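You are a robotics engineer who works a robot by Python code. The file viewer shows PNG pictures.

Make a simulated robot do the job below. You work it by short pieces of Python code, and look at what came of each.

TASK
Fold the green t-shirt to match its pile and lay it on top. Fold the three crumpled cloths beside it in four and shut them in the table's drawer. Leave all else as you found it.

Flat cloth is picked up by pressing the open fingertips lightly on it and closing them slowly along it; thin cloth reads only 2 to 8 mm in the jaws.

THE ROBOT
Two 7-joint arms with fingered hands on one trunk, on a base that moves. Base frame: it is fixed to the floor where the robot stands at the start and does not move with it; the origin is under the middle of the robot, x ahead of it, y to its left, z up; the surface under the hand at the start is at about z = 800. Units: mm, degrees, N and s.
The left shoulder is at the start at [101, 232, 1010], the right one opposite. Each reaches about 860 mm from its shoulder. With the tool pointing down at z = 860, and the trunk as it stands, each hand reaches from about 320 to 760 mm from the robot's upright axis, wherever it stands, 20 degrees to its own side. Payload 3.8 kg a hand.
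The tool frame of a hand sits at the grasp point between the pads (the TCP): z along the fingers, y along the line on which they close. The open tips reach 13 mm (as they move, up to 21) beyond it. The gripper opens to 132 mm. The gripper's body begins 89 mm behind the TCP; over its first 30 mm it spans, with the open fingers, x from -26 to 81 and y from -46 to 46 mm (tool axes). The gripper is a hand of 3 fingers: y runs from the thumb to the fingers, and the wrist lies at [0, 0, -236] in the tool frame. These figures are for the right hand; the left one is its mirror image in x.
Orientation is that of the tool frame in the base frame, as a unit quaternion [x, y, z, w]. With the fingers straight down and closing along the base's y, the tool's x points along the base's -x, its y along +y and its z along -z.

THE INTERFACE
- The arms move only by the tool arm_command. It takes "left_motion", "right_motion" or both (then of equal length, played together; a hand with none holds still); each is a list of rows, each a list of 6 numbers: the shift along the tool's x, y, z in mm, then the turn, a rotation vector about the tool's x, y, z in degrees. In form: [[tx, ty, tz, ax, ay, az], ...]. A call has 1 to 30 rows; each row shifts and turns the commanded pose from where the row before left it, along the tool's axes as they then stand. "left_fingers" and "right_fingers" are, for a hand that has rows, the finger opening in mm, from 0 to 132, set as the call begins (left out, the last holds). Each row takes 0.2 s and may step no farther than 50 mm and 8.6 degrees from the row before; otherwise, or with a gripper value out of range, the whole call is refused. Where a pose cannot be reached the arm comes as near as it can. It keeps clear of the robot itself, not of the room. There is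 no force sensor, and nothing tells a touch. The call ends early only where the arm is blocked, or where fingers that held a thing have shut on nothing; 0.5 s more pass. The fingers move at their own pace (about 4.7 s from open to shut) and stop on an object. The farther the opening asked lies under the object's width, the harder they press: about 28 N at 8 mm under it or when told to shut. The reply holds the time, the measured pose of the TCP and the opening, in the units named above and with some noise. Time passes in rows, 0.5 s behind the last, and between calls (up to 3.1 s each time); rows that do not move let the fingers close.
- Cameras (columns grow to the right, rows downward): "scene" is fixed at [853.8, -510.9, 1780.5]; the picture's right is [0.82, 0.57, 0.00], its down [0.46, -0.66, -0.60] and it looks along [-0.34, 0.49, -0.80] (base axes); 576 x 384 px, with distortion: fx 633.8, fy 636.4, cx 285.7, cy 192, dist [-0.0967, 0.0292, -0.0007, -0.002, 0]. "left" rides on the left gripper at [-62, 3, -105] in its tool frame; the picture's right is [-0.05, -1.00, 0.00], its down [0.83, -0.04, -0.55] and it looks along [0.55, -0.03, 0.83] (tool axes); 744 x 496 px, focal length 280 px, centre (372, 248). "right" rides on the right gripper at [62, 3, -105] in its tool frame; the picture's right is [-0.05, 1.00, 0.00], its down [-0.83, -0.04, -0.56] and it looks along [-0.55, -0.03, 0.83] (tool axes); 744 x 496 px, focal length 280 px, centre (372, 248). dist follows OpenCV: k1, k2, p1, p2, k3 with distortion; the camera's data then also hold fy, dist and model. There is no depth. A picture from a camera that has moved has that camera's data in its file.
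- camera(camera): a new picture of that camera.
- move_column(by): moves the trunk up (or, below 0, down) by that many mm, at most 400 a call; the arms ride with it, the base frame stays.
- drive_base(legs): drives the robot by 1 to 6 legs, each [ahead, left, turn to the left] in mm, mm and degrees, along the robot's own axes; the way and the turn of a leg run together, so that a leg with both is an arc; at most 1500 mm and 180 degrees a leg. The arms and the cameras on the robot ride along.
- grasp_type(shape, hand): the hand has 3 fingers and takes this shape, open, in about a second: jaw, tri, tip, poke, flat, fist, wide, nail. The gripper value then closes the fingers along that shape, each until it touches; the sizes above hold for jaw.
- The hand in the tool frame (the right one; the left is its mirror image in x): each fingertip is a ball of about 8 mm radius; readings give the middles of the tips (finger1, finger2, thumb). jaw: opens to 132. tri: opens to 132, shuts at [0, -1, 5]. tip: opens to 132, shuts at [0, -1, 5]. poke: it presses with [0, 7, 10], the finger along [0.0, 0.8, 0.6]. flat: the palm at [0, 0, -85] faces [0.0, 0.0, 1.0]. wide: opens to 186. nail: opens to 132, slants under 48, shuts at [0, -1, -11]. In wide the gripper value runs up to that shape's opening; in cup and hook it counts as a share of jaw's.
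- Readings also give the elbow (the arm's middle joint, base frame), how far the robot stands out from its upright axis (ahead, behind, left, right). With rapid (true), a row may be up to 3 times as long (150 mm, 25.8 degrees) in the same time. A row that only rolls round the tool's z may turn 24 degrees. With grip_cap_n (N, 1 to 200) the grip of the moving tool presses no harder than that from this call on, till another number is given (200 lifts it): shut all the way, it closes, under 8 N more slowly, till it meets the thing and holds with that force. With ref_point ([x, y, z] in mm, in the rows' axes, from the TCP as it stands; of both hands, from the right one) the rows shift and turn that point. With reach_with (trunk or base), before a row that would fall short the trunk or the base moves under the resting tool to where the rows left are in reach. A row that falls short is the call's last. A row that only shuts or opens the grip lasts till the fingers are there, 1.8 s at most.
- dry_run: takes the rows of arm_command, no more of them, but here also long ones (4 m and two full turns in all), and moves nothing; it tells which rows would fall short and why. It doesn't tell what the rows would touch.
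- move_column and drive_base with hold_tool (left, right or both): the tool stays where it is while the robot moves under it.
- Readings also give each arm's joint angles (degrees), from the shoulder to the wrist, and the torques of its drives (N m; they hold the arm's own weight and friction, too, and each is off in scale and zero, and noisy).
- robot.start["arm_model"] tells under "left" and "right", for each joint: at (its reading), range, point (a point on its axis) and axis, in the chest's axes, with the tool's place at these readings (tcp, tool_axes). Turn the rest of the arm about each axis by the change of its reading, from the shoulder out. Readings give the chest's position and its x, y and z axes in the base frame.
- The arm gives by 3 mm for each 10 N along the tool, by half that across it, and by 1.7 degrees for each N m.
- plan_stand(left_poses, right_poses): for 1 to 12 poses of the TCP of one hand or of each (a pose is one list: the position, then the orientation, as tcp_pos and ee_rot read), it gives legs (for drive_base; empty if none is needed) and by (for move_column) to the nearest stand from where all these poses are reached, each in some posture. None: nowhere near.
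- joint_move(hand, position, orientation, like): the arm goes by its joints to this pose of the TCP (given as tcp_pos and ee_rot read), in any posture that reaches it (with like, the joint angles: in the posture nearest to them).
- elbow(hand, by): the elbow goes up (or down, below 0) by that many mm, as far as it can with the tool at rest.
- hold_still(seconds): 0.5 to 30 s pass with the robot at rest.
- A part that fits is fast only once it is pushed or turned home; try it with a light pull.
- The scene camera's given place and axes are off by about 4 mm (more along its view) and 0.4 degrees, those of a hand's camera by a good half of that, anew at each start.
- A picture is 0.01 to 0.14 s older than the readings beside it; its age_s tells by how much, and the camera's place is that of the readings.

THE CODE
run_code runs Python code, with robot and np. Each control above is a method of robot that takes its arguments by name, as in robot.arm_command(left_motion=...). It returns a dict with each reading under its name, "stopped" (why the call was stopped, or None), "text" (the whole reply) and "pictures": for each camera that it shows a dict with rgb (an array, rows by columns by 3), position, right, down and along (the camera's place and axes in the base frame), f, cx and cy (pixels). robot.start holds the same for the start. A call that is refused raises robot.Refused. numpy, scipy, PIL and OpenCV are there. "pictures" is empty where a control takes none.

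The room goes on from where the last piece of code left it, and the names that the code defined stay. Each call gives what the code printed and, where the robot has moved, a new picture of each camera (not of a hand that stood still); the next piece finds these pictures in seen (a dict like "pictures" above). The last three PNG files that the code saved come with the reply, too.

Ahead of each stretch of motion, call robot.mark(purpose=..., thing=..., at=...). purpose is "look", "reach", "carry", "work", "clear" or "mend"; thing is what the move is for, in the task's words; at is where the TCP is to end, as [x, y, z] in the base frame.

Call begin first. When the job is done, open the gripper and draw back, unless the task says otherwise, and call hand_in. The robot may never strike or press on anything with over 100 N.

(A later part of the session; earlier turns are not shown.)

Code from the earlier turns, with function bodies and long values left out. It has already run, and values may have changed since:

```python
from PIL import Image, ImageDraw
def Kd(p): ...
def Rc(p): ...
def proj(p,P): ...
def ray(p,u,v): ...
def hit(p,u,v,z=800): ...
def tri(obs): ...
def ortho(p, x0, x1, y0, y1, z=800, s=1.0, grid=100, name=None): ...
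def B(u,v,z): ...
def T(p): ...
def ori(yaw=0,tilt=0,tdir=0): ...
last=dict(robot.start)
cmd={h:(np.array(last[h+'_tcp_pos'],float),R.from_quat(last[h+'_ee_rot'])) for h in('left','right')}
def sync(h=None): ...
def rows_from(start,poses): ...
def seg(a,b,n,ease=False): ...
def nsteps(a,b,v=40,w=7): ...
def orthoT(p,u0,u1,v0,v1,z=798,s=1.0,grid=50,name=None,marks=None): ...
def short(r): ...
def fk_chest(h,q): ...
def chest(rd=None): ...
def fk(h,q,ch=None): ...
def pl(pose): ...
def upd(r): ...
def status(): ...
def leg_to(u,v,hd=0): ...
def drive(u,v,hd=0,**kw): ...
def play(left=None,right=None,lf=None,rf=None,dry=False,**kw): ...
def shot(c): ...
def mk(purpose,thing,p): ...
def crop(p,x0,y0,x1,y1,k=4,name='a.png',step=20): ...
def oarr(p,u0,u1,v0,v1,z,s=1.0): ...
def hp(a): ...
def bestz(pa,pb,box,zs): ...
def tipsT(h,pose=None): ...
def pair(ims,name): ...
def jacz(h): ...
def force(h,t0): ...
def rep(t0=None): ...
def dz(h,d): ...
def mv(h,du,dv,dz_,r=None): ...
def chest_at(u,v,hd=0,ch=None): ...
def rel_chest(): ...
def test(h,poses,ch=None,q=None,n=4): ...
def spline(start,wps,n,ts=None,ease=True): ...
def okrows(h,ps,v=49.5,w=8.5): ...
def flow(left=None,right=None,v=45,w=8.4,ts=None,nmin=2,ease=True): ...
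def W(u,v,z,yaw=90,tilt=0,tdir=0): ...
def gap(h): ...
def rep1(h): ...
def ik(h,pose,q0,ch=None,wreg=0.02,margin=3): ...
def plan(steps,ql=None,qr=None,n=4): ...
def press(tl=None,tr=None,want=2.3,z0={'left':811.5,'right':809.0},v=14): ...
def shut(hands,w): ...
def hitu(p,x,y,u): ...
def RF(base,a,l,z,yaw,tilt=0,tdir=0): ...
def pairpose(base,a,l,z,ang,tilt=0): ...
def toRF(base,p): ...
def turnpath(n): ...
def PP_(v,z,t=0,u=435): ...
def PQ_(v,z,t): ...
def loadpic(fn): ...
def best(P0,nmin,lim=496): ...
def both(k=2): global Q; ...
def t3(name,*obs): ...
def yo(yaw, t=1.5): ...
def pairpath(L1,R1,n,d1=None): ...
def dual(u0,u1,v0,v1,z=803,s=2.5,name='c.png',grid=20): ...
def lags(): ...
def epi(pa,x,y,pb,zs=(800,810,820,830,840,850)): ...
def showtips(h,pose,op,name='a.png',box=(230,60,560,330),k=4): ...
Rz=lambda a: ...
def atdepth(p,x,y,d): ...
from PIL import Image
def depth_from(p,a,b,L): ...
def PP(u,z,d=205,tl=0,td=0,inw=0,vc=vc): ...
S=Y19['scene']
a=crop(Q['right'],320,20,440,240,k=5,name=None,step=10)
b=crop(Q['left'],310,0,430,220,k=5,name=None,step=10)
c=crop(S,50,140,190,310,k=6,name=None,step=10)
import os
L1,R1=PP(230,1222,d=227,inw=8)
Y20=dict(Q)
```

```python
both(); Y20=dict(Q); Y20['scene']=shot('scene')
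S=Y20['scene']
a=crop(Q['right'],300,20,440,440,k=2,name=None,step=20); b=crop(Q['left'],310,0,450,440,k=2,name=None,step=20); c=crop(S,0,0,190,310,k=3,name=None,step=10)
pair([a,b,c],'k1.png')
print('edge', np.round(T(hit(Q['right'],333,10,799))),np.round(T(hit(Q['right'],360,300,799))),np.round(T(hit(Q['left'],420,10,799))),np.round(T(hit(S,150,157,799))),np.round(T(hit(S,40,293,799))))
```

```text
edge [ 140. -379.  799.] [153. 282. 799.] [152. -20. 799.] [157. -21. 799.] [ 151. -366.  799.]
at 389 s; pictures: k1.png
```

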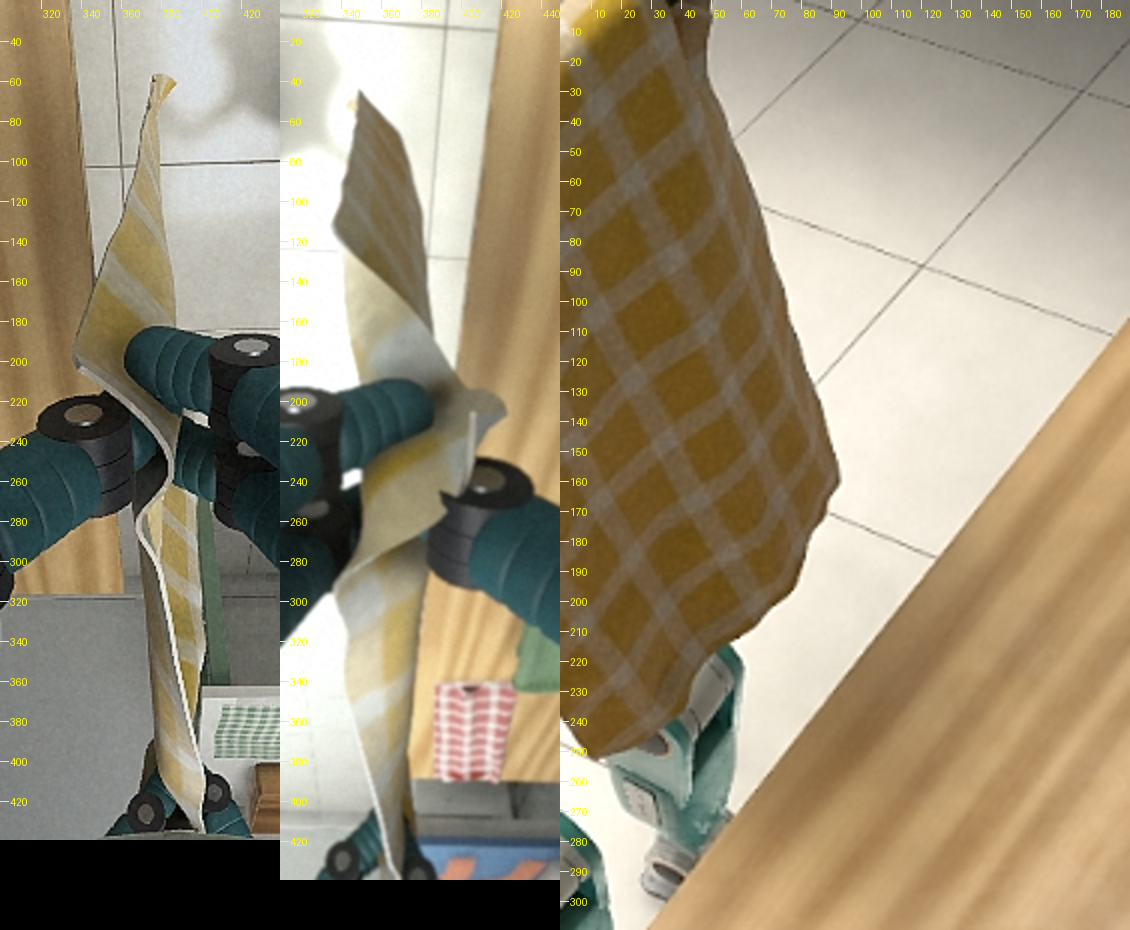

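```python
CHrel=rel_chest()
D=229
pts=[(100,1110,0,6),(170,1075,0,5),(270,1035,6,4),(360,995,14,3),(425,968,20,2)]
ws=[PP(u,z,d=D,tl=t,td=0,inw=i) for u,z,t,i in pts]
plan([((-290,-202,0),*w) for w in ws])
m=flow([w[0] for w in ws],[w[1] for w in ws],v=26)
print(len(m['left']))
if play(**m,dry=True):
    mk('work','yellow cloth',B(425,-201,968))
    play(**m)
    status()
    both(); Y21=dict(Q); Y21['scene']=shot('scene')
    orthoT(Y21['scene'],100,500,-420,20,z=801,s=2.5,grid=20,name='k2.png')
```

```text
(-290, -202, 0) | l [ 100  -86 1110] q[138  71 -84 113 -55  88  73] e0/0 | r [ 100 -316 1110] q[146  71 -94 113 -52  83  70] e0/0 
(-290, -202, 0) | l [ 170  -86 1075] q[132  65 -87 102 -61  87  64] e0/0 | r [ 170 -316 1075] q[139  64 -97 102 -57  82  62] e0/0 
(-290, -202, 0) | l [ 270  -86 1035] q[127  56 -90  86 -70  82  55] e0/0 | r [ 270 -316 1035] q[133  56 -99  86 -65  77  53] e0/0 
(-290, -202, 0) | l [360 -86 995] q[122  48 -93  70 -78  74  48] e0/0 | r [ 360 -316  995] q[ 127   48 -101   70  -72   70   47] e0/0 
(-290, -202, 0) | l [425 -86 968] q[119  40 -94  55 -81  68  41] e0/0 | r [ 425 -316  968] q[ 122   39 -102   55  -75   65   40] e0/0 
26
dry: every row is in reach
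t 398.1 base uv [-290.1 -202. ] hd 0.2 chest [-266. -202. 1127.] travel [-424.0, 58.0]
left tcpT [425.4 -86.4 967.1] cmd [425.  -86.5 968. ] w 0.0 q [118.  39. -92.  54. -82.  69.  40.]
right tcpT [ 424.8 -315.5  966.5] cmd [ 425.  -315.5  968. ] w 0.0 q [ 122.   40. -100.   56.  -76.   65.   41.]
at 398 s; pictures: scene, right, left, k2.png
```

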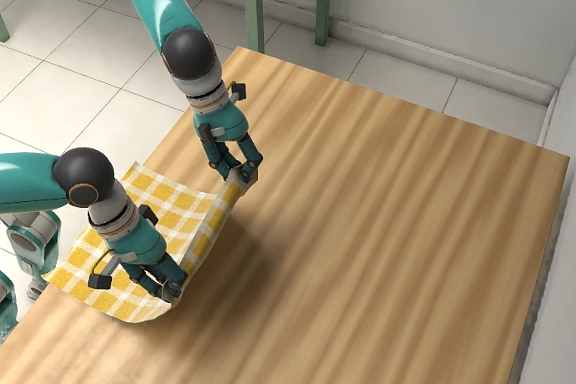

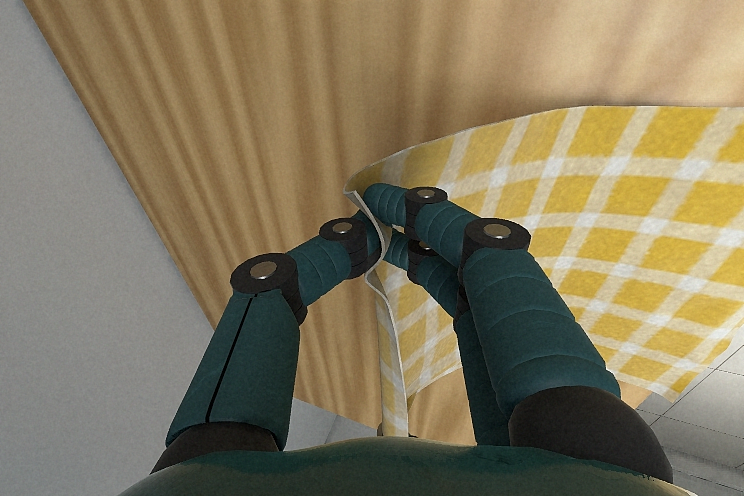

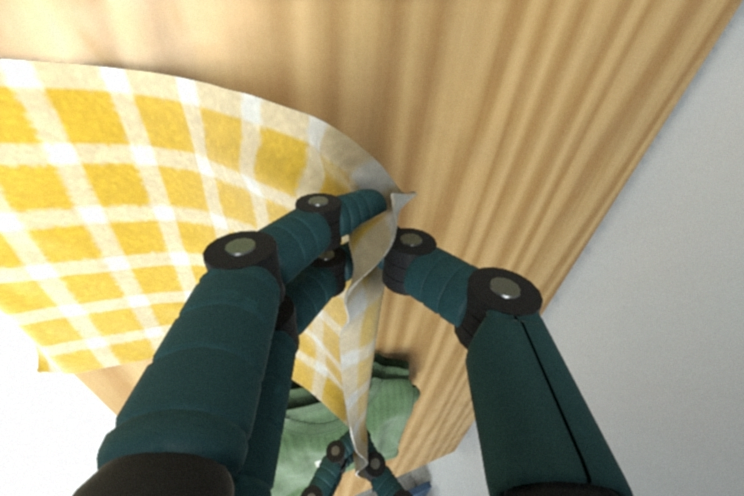

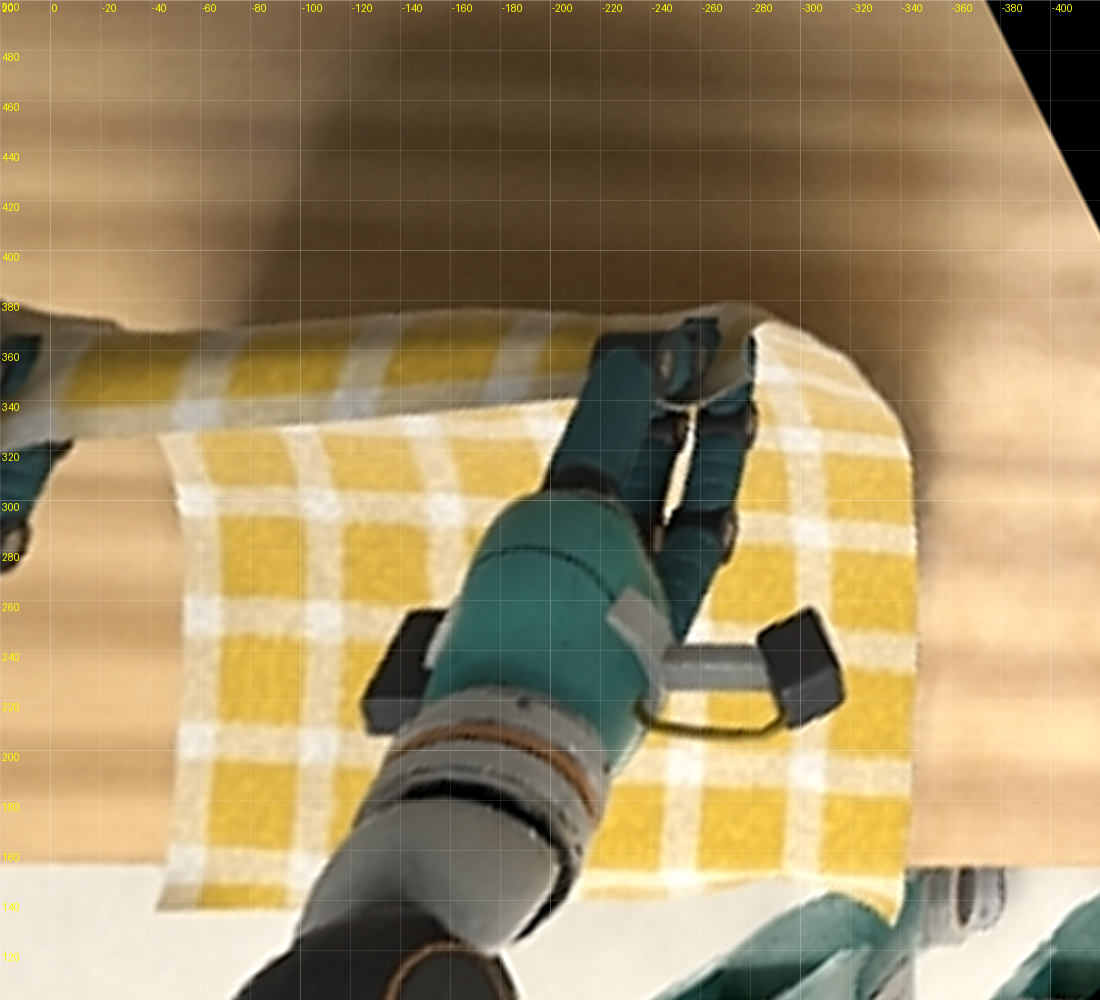

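```python
mk('work','yellow cloth',B(485,-201,968))
drive(-230,-202,0.2)
status()
both(); Y22=dict(Q); Y22['scene']=shot('scene')
orthoT(Y22['scene'],100,500,-420,20,z=801,s=2.5,grid=20,name='k3.png')
dual(130,480,-380,-20,z=801,s=2,name='k4.png')
```

```text
t 399.7 base uv [-228.8 -196.8] hd 0.0 chest [-205. -202. 1127.] travel [-424.0, 57.0]
left tcpT [486.2 -86.5 968.3] cmd [486.2 -86.5 968.3] w 0.0 q [118.  39. -92.  54. -83.  69.  41.]
right tcpT [ 485.9 -315.7  968.1] cmd [ 485.9 -315.7  968.1] w 0.0 q [ 122.   40. -100.   55.  -76.   65.   41.]
at 400 s; pictures: scene, right, left, k3.png, k4.png
```

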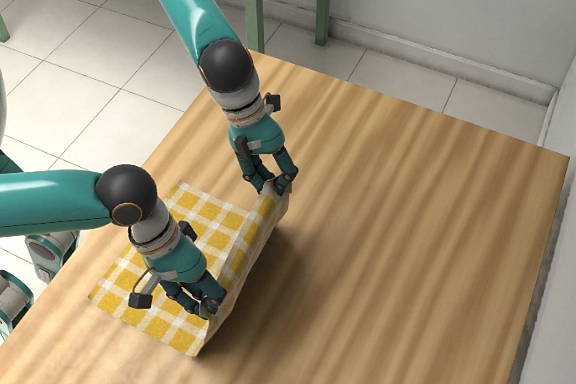

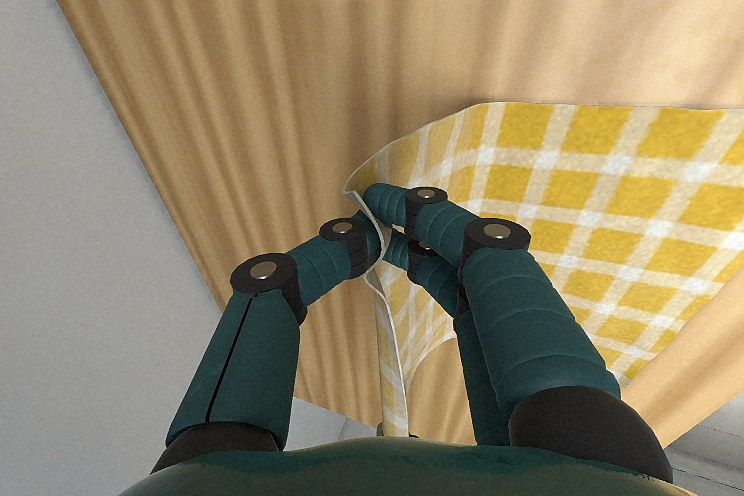

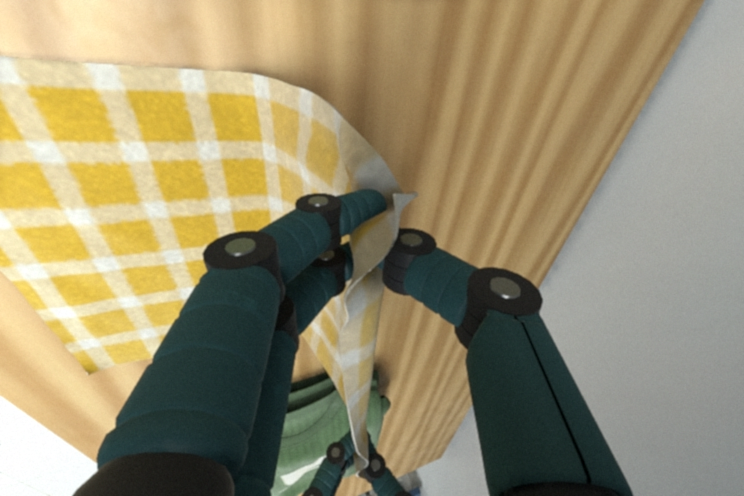

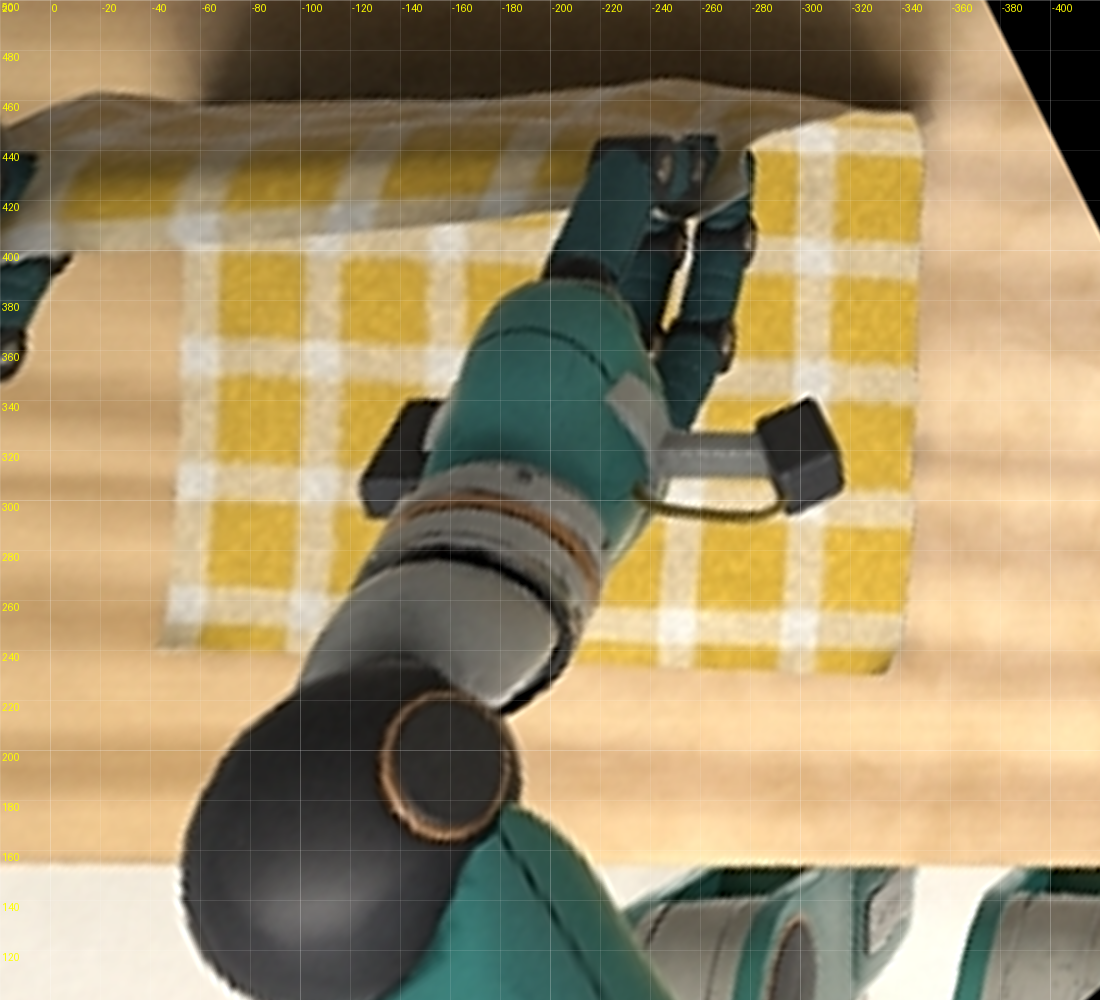

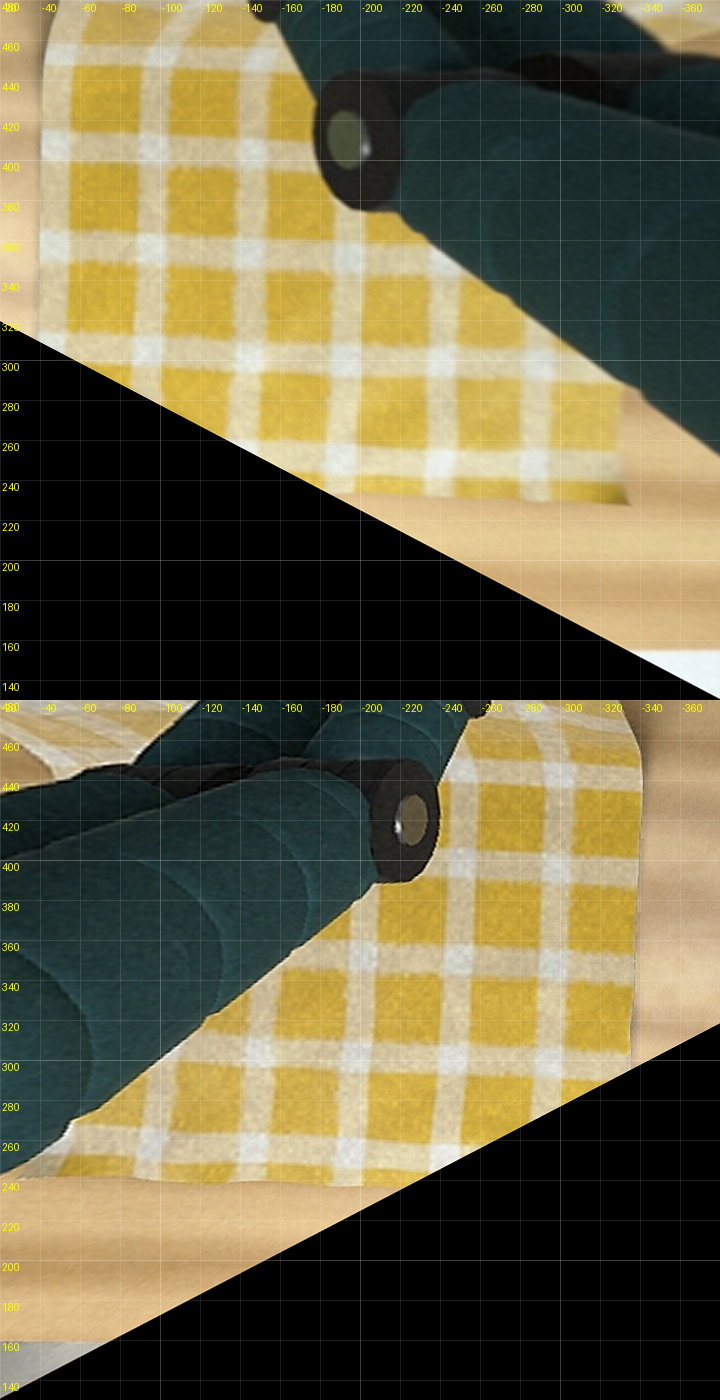

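```python
CHrel=rel_chest()
def PQ(u,z,tl,vc,rot=0,d=229):
    e=np.array([np.sin(np.radians(-rot)),np.cos(np.radians(rot))])*d/2
    return (B(u+e[0],vc+e[1],z),ori(90+rot,tl,rot)),(B(u-e[0],vc-e[1],z),ori(90+rot,tl,rot))
ws=[PQ(425,955,20,-199,-0.8),PQ(352,915,21,-196,-1.6),PQ(300,868,23,-194,-2.3),PQ(274,840,24,-193,-2.3)]
print([np.round(T(p[0])) for p in ws[-1]])
m=flow([w[0] for w in ws],[w[1] for w in ws],v=24)
print(len(m['left']))
if play(**m,dry=True):
    mk('work','yellow cloth',B(260,-193,828))
    play(**m)
    status()
    both(); Y23=dict(Q); Y23['scene']=shot('scene')
    orthoT(Y23['scene'],160,500,-400,0,z=802,s=2.5,grid=20,name='k5.png')
    dual(180,480,-380,-0,z=801,s=2,name='k6.png')
```

```text
[array([279., -79., 840.]), array([ 269., -307.,  840.])]
14
dry: every row is in reach
t 403.7 base uv [-228.6 -196.8] hd 0.0 chest [-205. -202. 1128.] travel [-424.0, 57.0]
left tcpT [278.9 -78.9 839.8] cmd [278.6 -78.6 840. ] w 0.0 q [ 112.   57. -103.  118. -118.   62.   93.]
right tcpT [ 270.  -307.6  839.6] cmd [ 269.4 -307.4  840. ] w 0.0 q [ 121.   52. -113.  119. -116.   58.  106.]
at 404 s; pictures: scene, right, left, k5.png, k6.png
```

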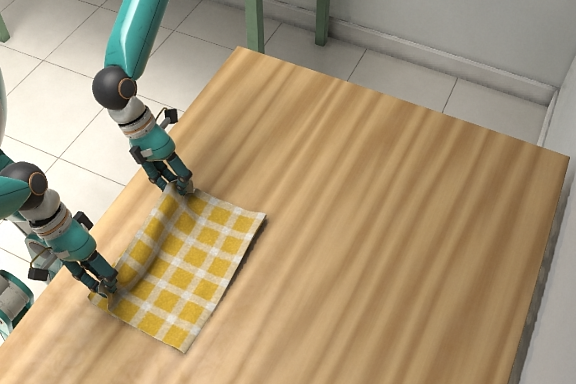

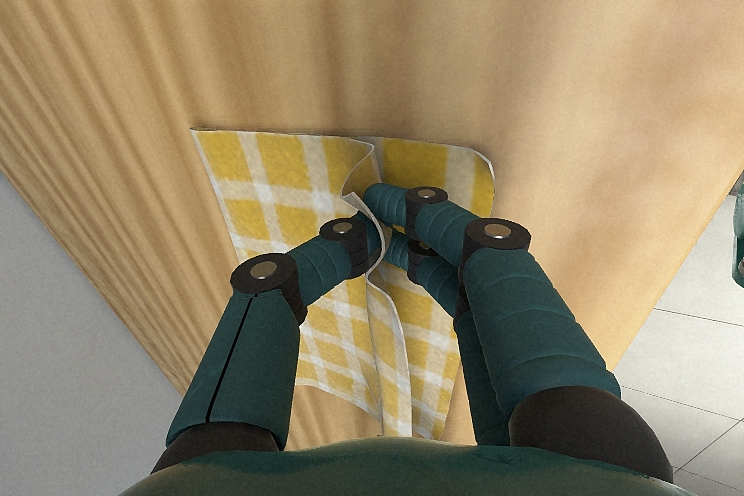

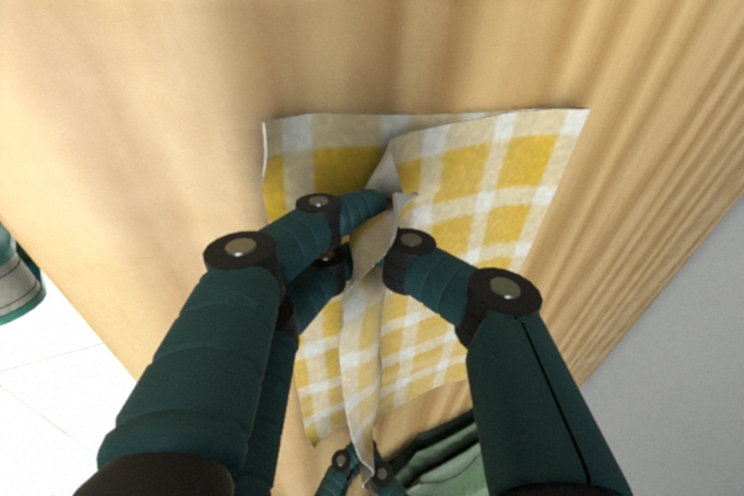

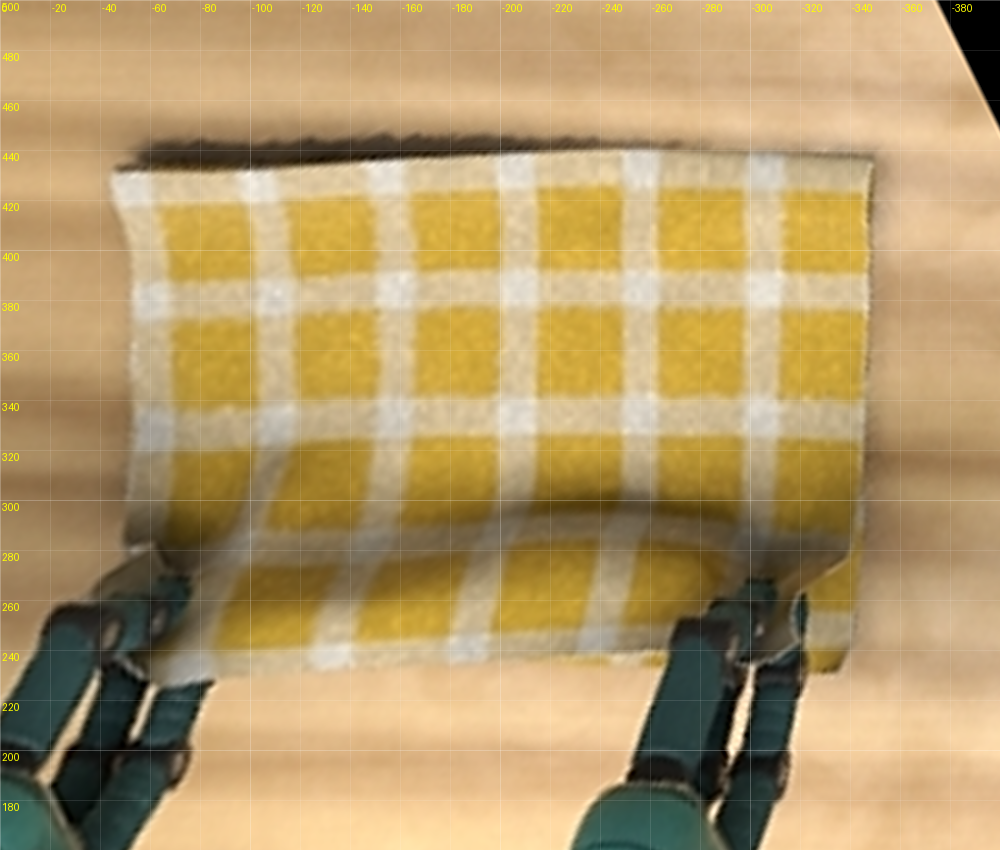

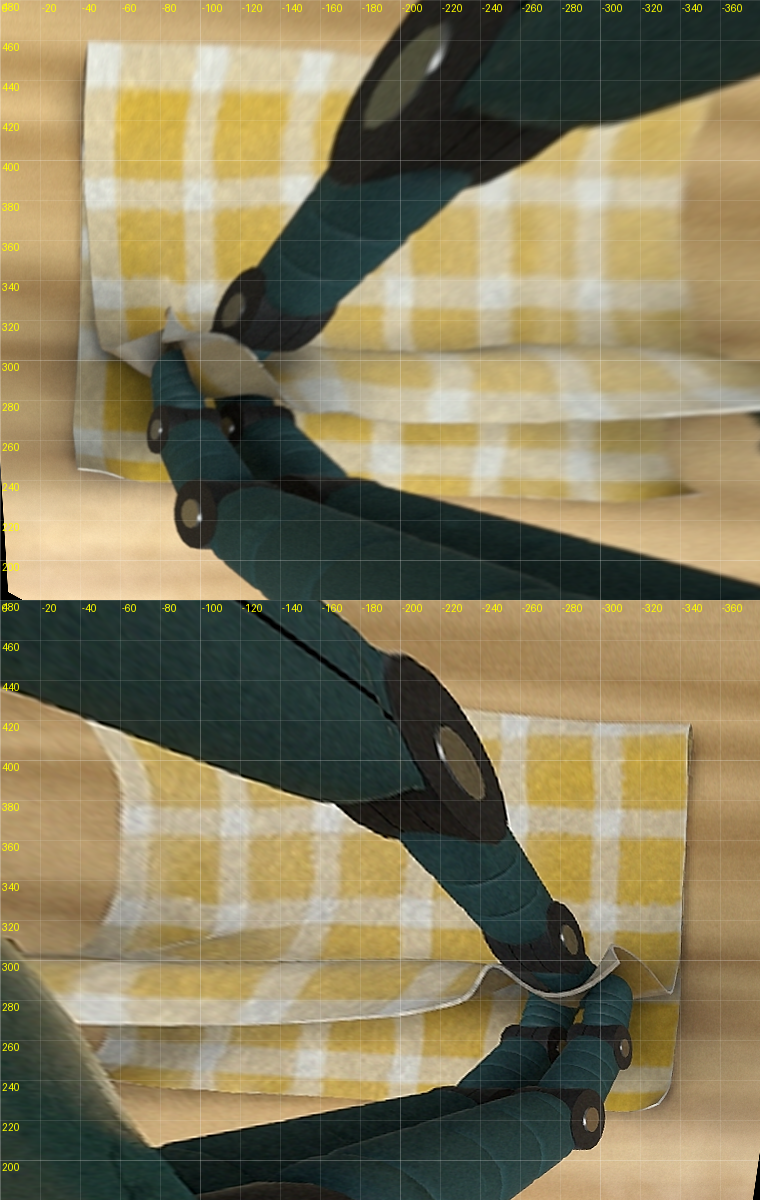

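```python
e=PQ(261,829,30,-192,-2.3)
m=flow([e[0]],[e[1]],v=10)
play(**m)
lags()
mk('clear','yellow cloth',B(200,-192,900))
play(left=[cmd['left']]*6,right=[cmd['right']]*6,lf=28,rf=28)
lags()
both(); Y24=dict(Q); Y24['scene']=shot('scene')
orthoT(Y24['scene'],160,500,-400,0,z=802,s=2.5,grid=20,name='k5.png')
```

```text
left lag 0.2 [266.4 -78.2 829.2] [[-12.1, 4.3, 5.0], [11.8, 3.4, 7.1], [-0.1, -0.4, 1.9]] 0.0
right lag 0.2 [ 257.1 -307.1  829.2] [[11.2, 2.4, 5.8], [-12.4, 5.5, 5.7], [-0.3, -1.9, 3.5]] 0.0
left lag 0.0 [266.4 -78.2 829. ] [[-11.7, 22.0, 4.8], [11.7, 21.7, 5.6], [0.1, -23.4, 3.8]] 28.7
right lag -0.3 [ 257.1 -307.2  828.7] [[12.4, 21.7, 4.8], [-12.3, 22.3, 5.1], [0.0, -23.4, 4.0]] 28.9
at 407 s; pictures: scene, right, left, k5.png
```

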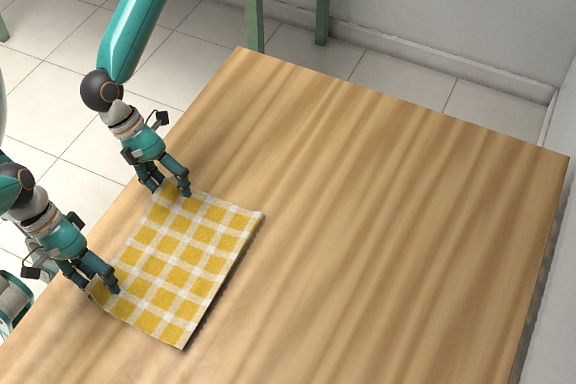

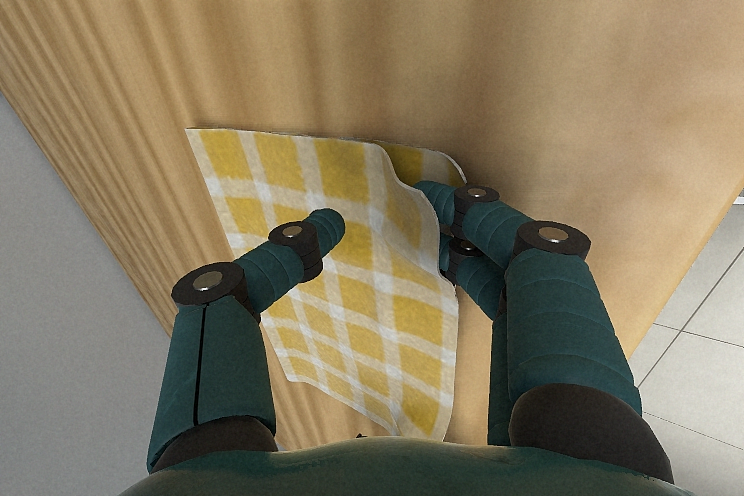

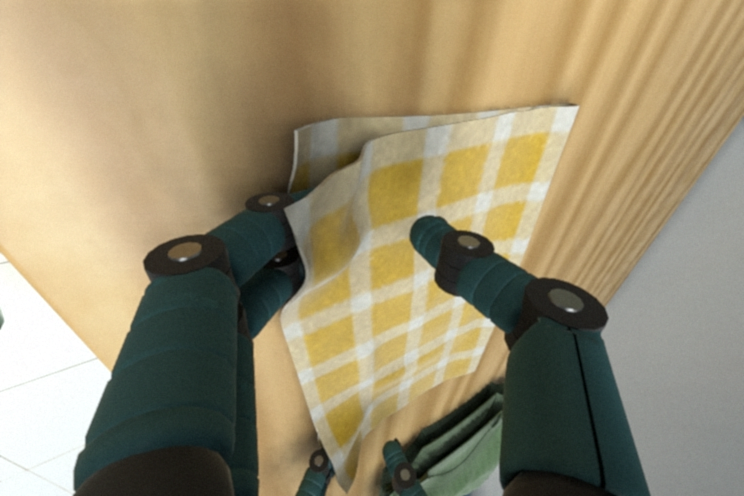

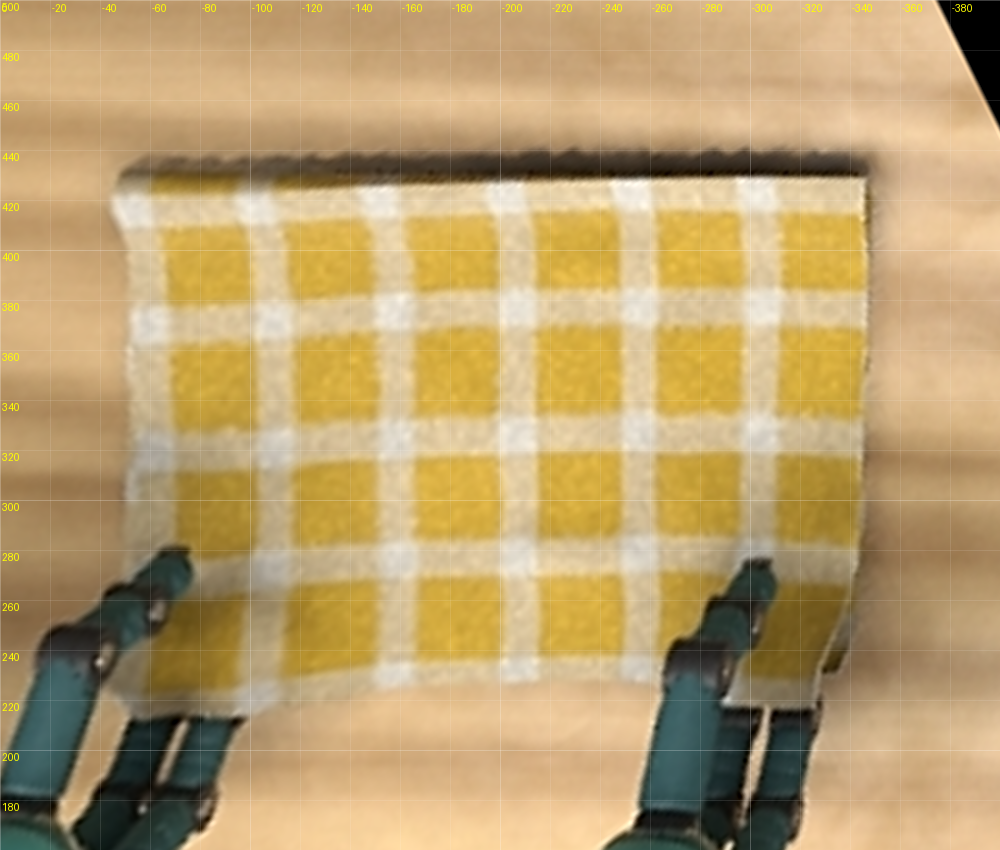

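```python
a=PQ(232,830,30,-192,-2.3); b=PQ(205,850,26,-192,-2.3); c=PQ(205,960,12,-192,-1,d=260)
m=flow([a[0],b[0],c[0]],[a[1],b[1],c[1]],v=26)
print([np.round(T(p[0])).tolist() for p in m['left']])
if play(**m,dry=True):
    play(**m)
    both(); Y25=dict(Q); Y25['scene']=shot('scene')
    orthoT(Y25['scene'],160,500,-400,0,z=802,s=2.5,grid=20,name='k5.png')
    dual(180,480,-380,-0,z=802,s=2,name='k6.png')
```

```text
[[252.0, -78.0, 829.0], [235.0, -78.0, 830.0], [215.0, -78.0, 841.0], [209.0, -77.0, 859.0], [208.0, -76.0, 879.0], [208.0, -73.0, 901.0], [207.0, -69.0, 923.0], [207.0, -65.0, 944.0], [207.0, -62.0, 960.0]]
dry: every row is in reach
at 409 s; pictures: scene, right, left, k5.png, k6.png
```

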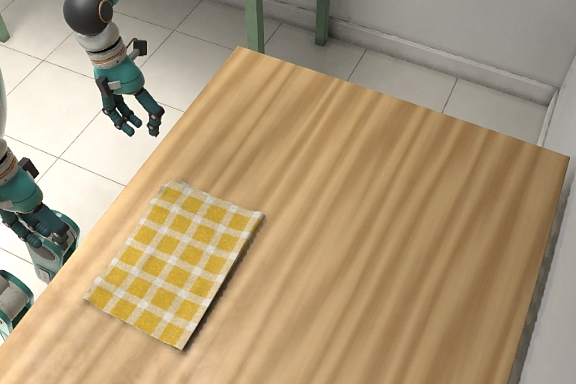

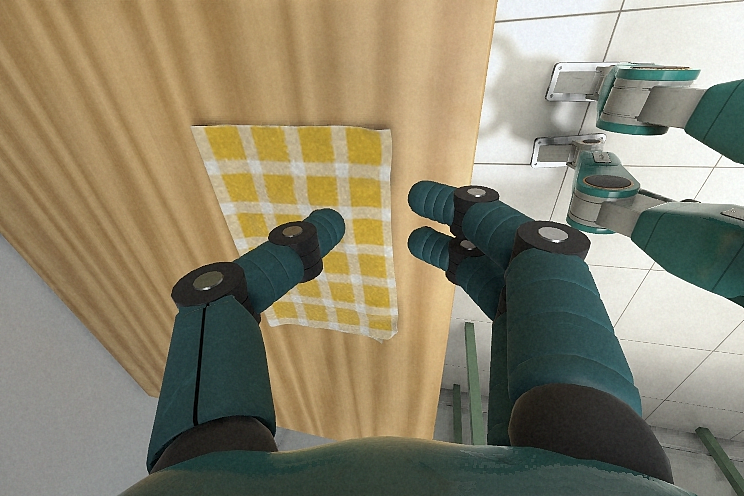

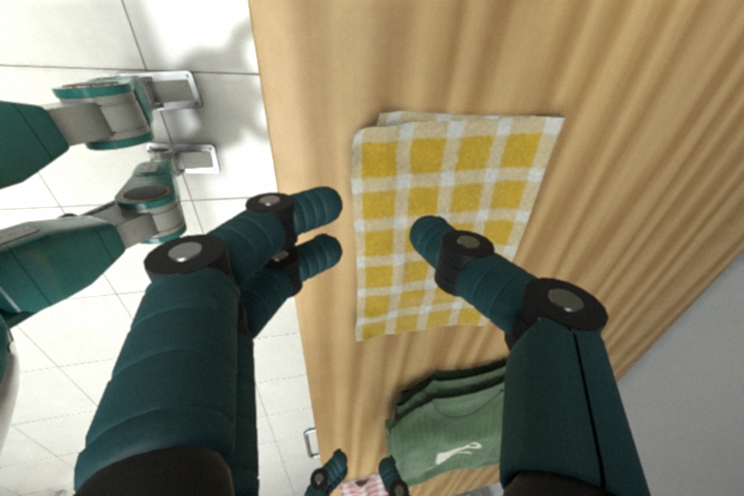

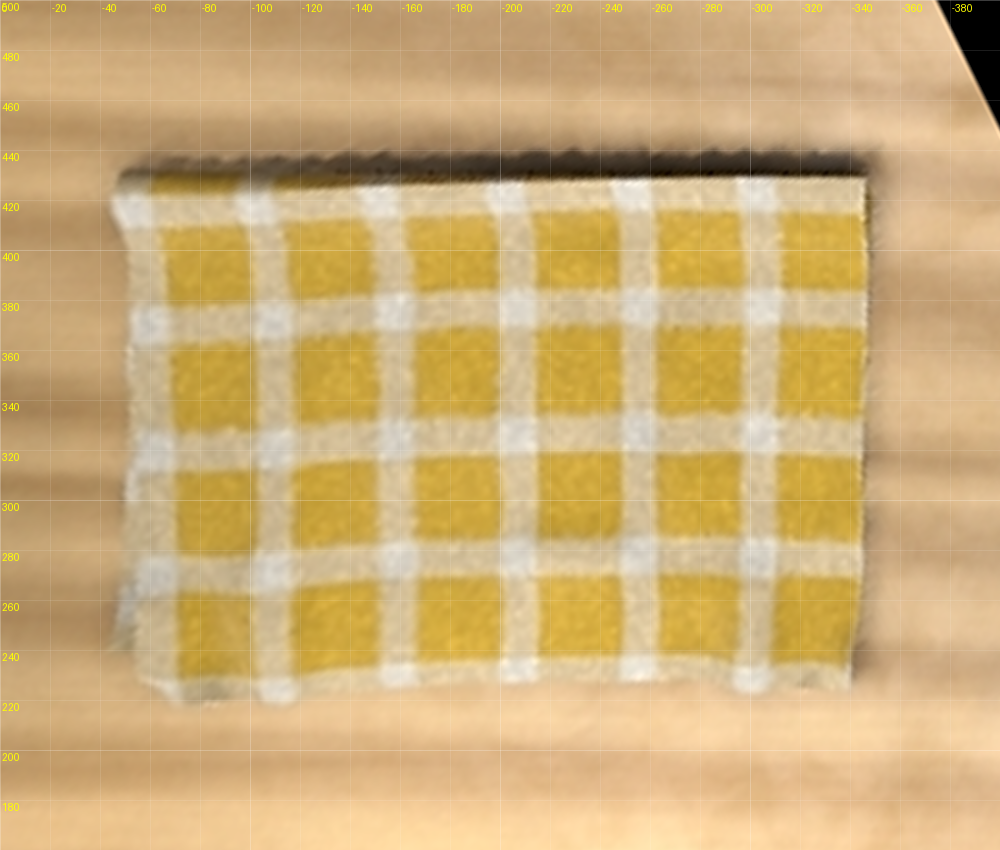

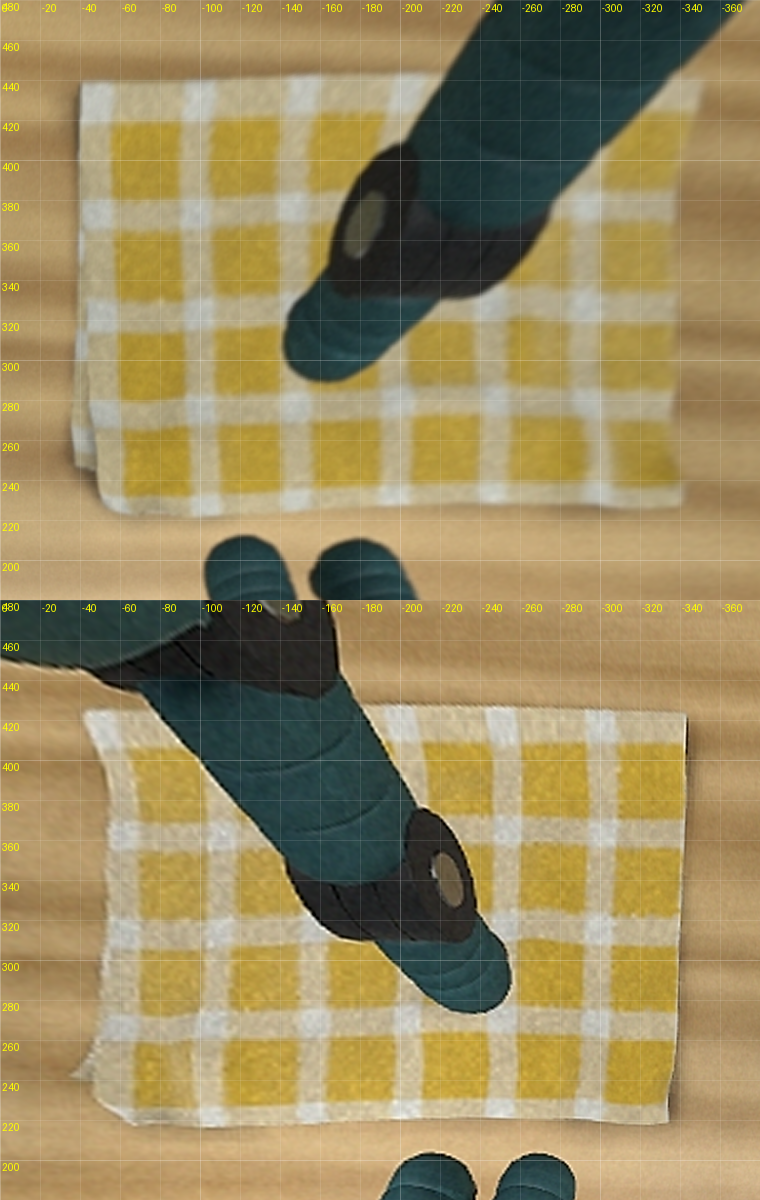

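```python
fs=sorted(os.listdir('pics')); print(len(fs)); print([f for f in fs if f.endswith('png') or f.endswith('jpg')][:80])
P0=robot.start['pictures']
pair([Image.fromarray(P0['left']['rgb']),Image.fromarray(P0['right']['rgb'])],'k1.png')
Image.fromarray(P0['scene']['rgb']).resize((1152,768)).save('k2.png')
```

```text
1162
['000_left.png', '000_right.png', '000_scene.png', '001_left.png', '001_right.png', '001_scene.png', '005_left.png', '005_right.png', '005_scene.png', '010_left.png', '010_right.png', '010_scene.png', '017_left.png', '017_right.png', '017_scene.png', '020_left.png', '020_right.png', '020_scene.png', '023_left.png', '023_right.png', '023_scene.png', '026_left.png', '026_right.png', '026_scene.png', '029_left.png', '029_right.png', '029_scene.png', '031_left.png', '031_right.png', '031_scene.png', '033_scene.png', '034_left.png', '035_right.png', '037_scene.png', '038_left.png', '038_right.png', '038_scene.png', '040_scene.png', '042_left.png', '042_right.png', '042_scene.png', '045_scene.png', '046_left.png', '046_right.png', '046_scene.png', '049_scene.png', '050_left.png', '050_right.png', '050_scene.png', '053_scene.png', '054_left.png', '054_right.png', '054_scene.png', '056_left.png', '057_right.png', '058_scene.png', '059_left.png', '059_right.png', '059_scene.png', '062_left.png', '062_right.png', '062_scene.png', '064_left.png', '065_right.png', '066_scene.png', '067_left.png', '067_right.png', '067_scene.png', '072_left.png', '072_right.png', '072_scene.png', '074_left.png', '076_left.png', '076_right.png', '076_scene.png', '079_left.png', '080_right.png', '081_scene.png', '082_left.png', '082_right.png']
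at 409 s; pictures: k1.png, k2.png
```

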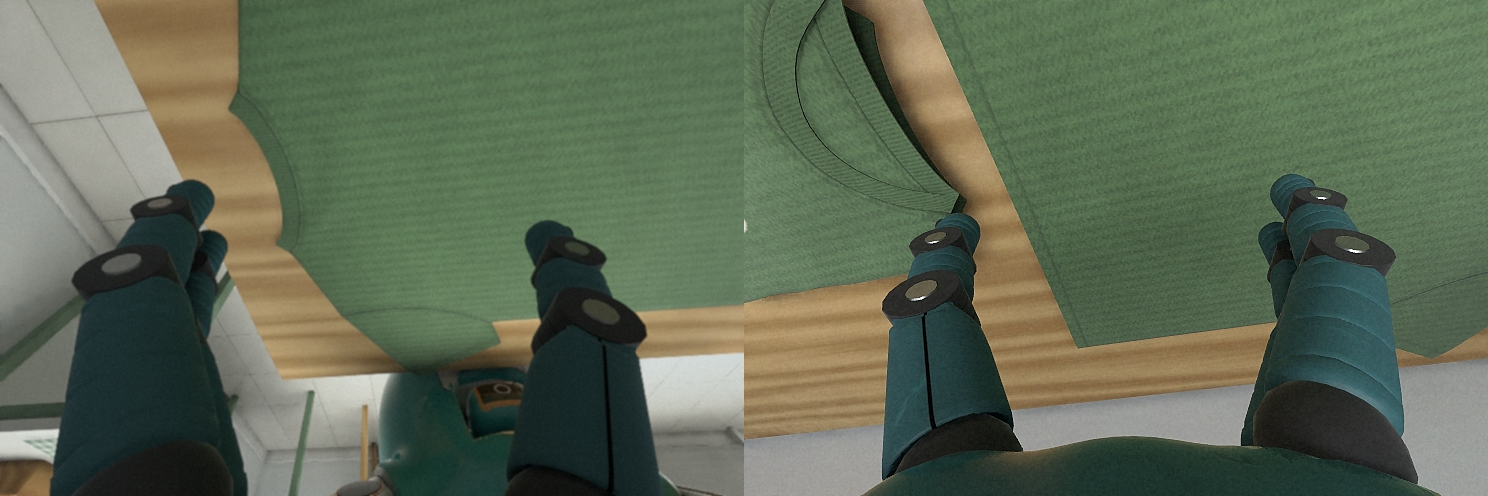

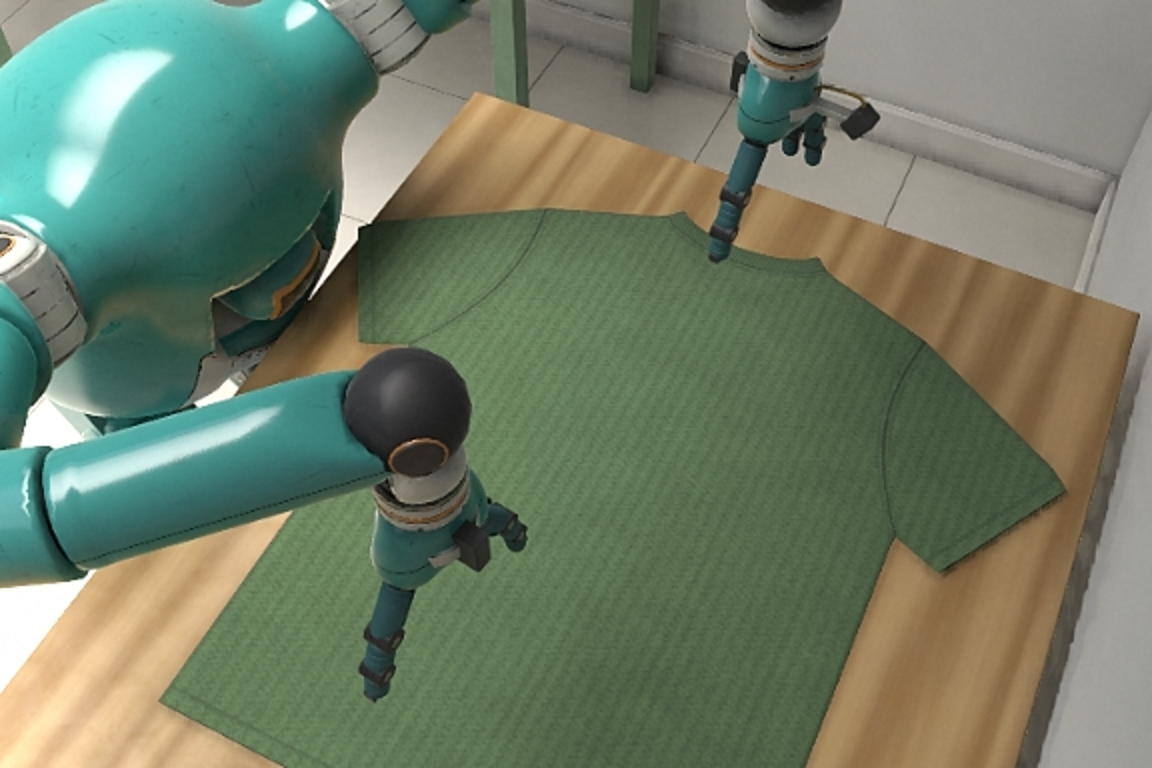

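```python
fl=[f for f in fs if f.endswith('.png') and ('left' in f or 'right' in f)]
def redcount(f):
    a=np.asarray(Image.open('pics/'+f).convert('RGB')).astype(int)
    return int(((a[...,0]>1.7*a[...,1])&(a[...,0]>1.6*a[...,2])&(a[...,0]>100)&(abs(a[...,1]-a[...,2])<22)).sum())
rc=[(f,redcount(f)) for f in fl]
print([(f[:-4],n) for f,n in rc if n>150][:70])
```

```text
[('046_right', 159), ('098_left', 246), ('103_left', 173), ('154_right', 156), ('160_right', 164), ('167_right', 158), ('278_left', 268), ('282_left', 2394), ('283_right', 2662), ('285_left', 2424), ('285_right', 2712), ('288_left', 3482), ('289_right', 4594), ('291_left', 3482), ('291_right', 5539), ('295_left', 4381), ('296_right', 11573), ('298_left', 4395), ('298_right', 12071), ('302_left', 1913), ('303_right', 12749), ('304_left', 2003), ('304_right', 12043), ('308_left', 2452), ('309_right', 4667), ('310_left', 2475), ('310_right', 4383), ('311_left', 2368), ('312_right', 4770), ('315_left', 2464), ('315_right', 4674), ('317_left', 11281), ('318_right', 5796), ('319_left', 9988), ('319_right', 5922), ('321_left', 22432), ('321_right', 14613), ('323_left', 22615), ('324_right', 15502), ('325_left', 22762), ('325_right', 13879), ('327_left', 23744), ('327_right', 13702), ('329_right', 5923), ('330_left', 22363), ('330_right', 4957), ('332_right', 3650), ('333_left', 21908), ('333_right', 4243), ('335_left', 20182), ('335_right', 5004), ('337_left', 24540), ('337_right', 4244), ('339_left', 959), ('340_right', 1075), ('341_left', 761), ('341_right', 1070), ('345_left', 1128), ('346_right', 2073), ('347_left', 860), ('347_right', 2109), ('350_left', 9995), ('351_right', 6401), ('352_left', 9768), ('352_right', 6367), ('355_left', 5322), ('356_right', 3565), ('357_left', 5325), ('357_right', 3587),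 ('361_left', 3478)]
at 409 s; pictures: none, as the robot has not moved
```

```python
def op(n): return Image.open(f'pics/{n}.png').convert('RGB')
def sheet(ns,name,cols=2):
    ims=[op(n) for n in ns]; w,h=ims[0].size; rows=(len(ims)+cols-1)//cols
    o=Image.new('RGB',(w*cols,h*rows))
    for i,im in enumerate(ims):
        ImageDraw.Draw(im).text((5,5),ns[i],fill=(255,0,0)); o.paste(im,((i%cols)*w,(i//cols)*h))
    o.save(name)
print([f[:-4] for f in fl if 255<int(f[:3])<300])
sheet(['278_left','278_right','282_left','283_right'],'k1.png')
sheet(['288_left','289_right','295_left','296_right'],'k2.png')
sheet(['001_left','001_right','005_left','005_right'],'k3.png')
```

```text
['257_left', '257_right', '260_left', '260_right', '264_left', '265_right', '267_left', '267_right', '270_left', '270_right', '275_left', '275_right', '278_left', '278_right', '282_left', '283_right', '285_left', '285_right', '288_left', '289_right', '291_left', '291_right', '295_left', '296_right', '298_left', '298_right']
at 409 s; pictures: k1.png, k2.png, k3.png
```

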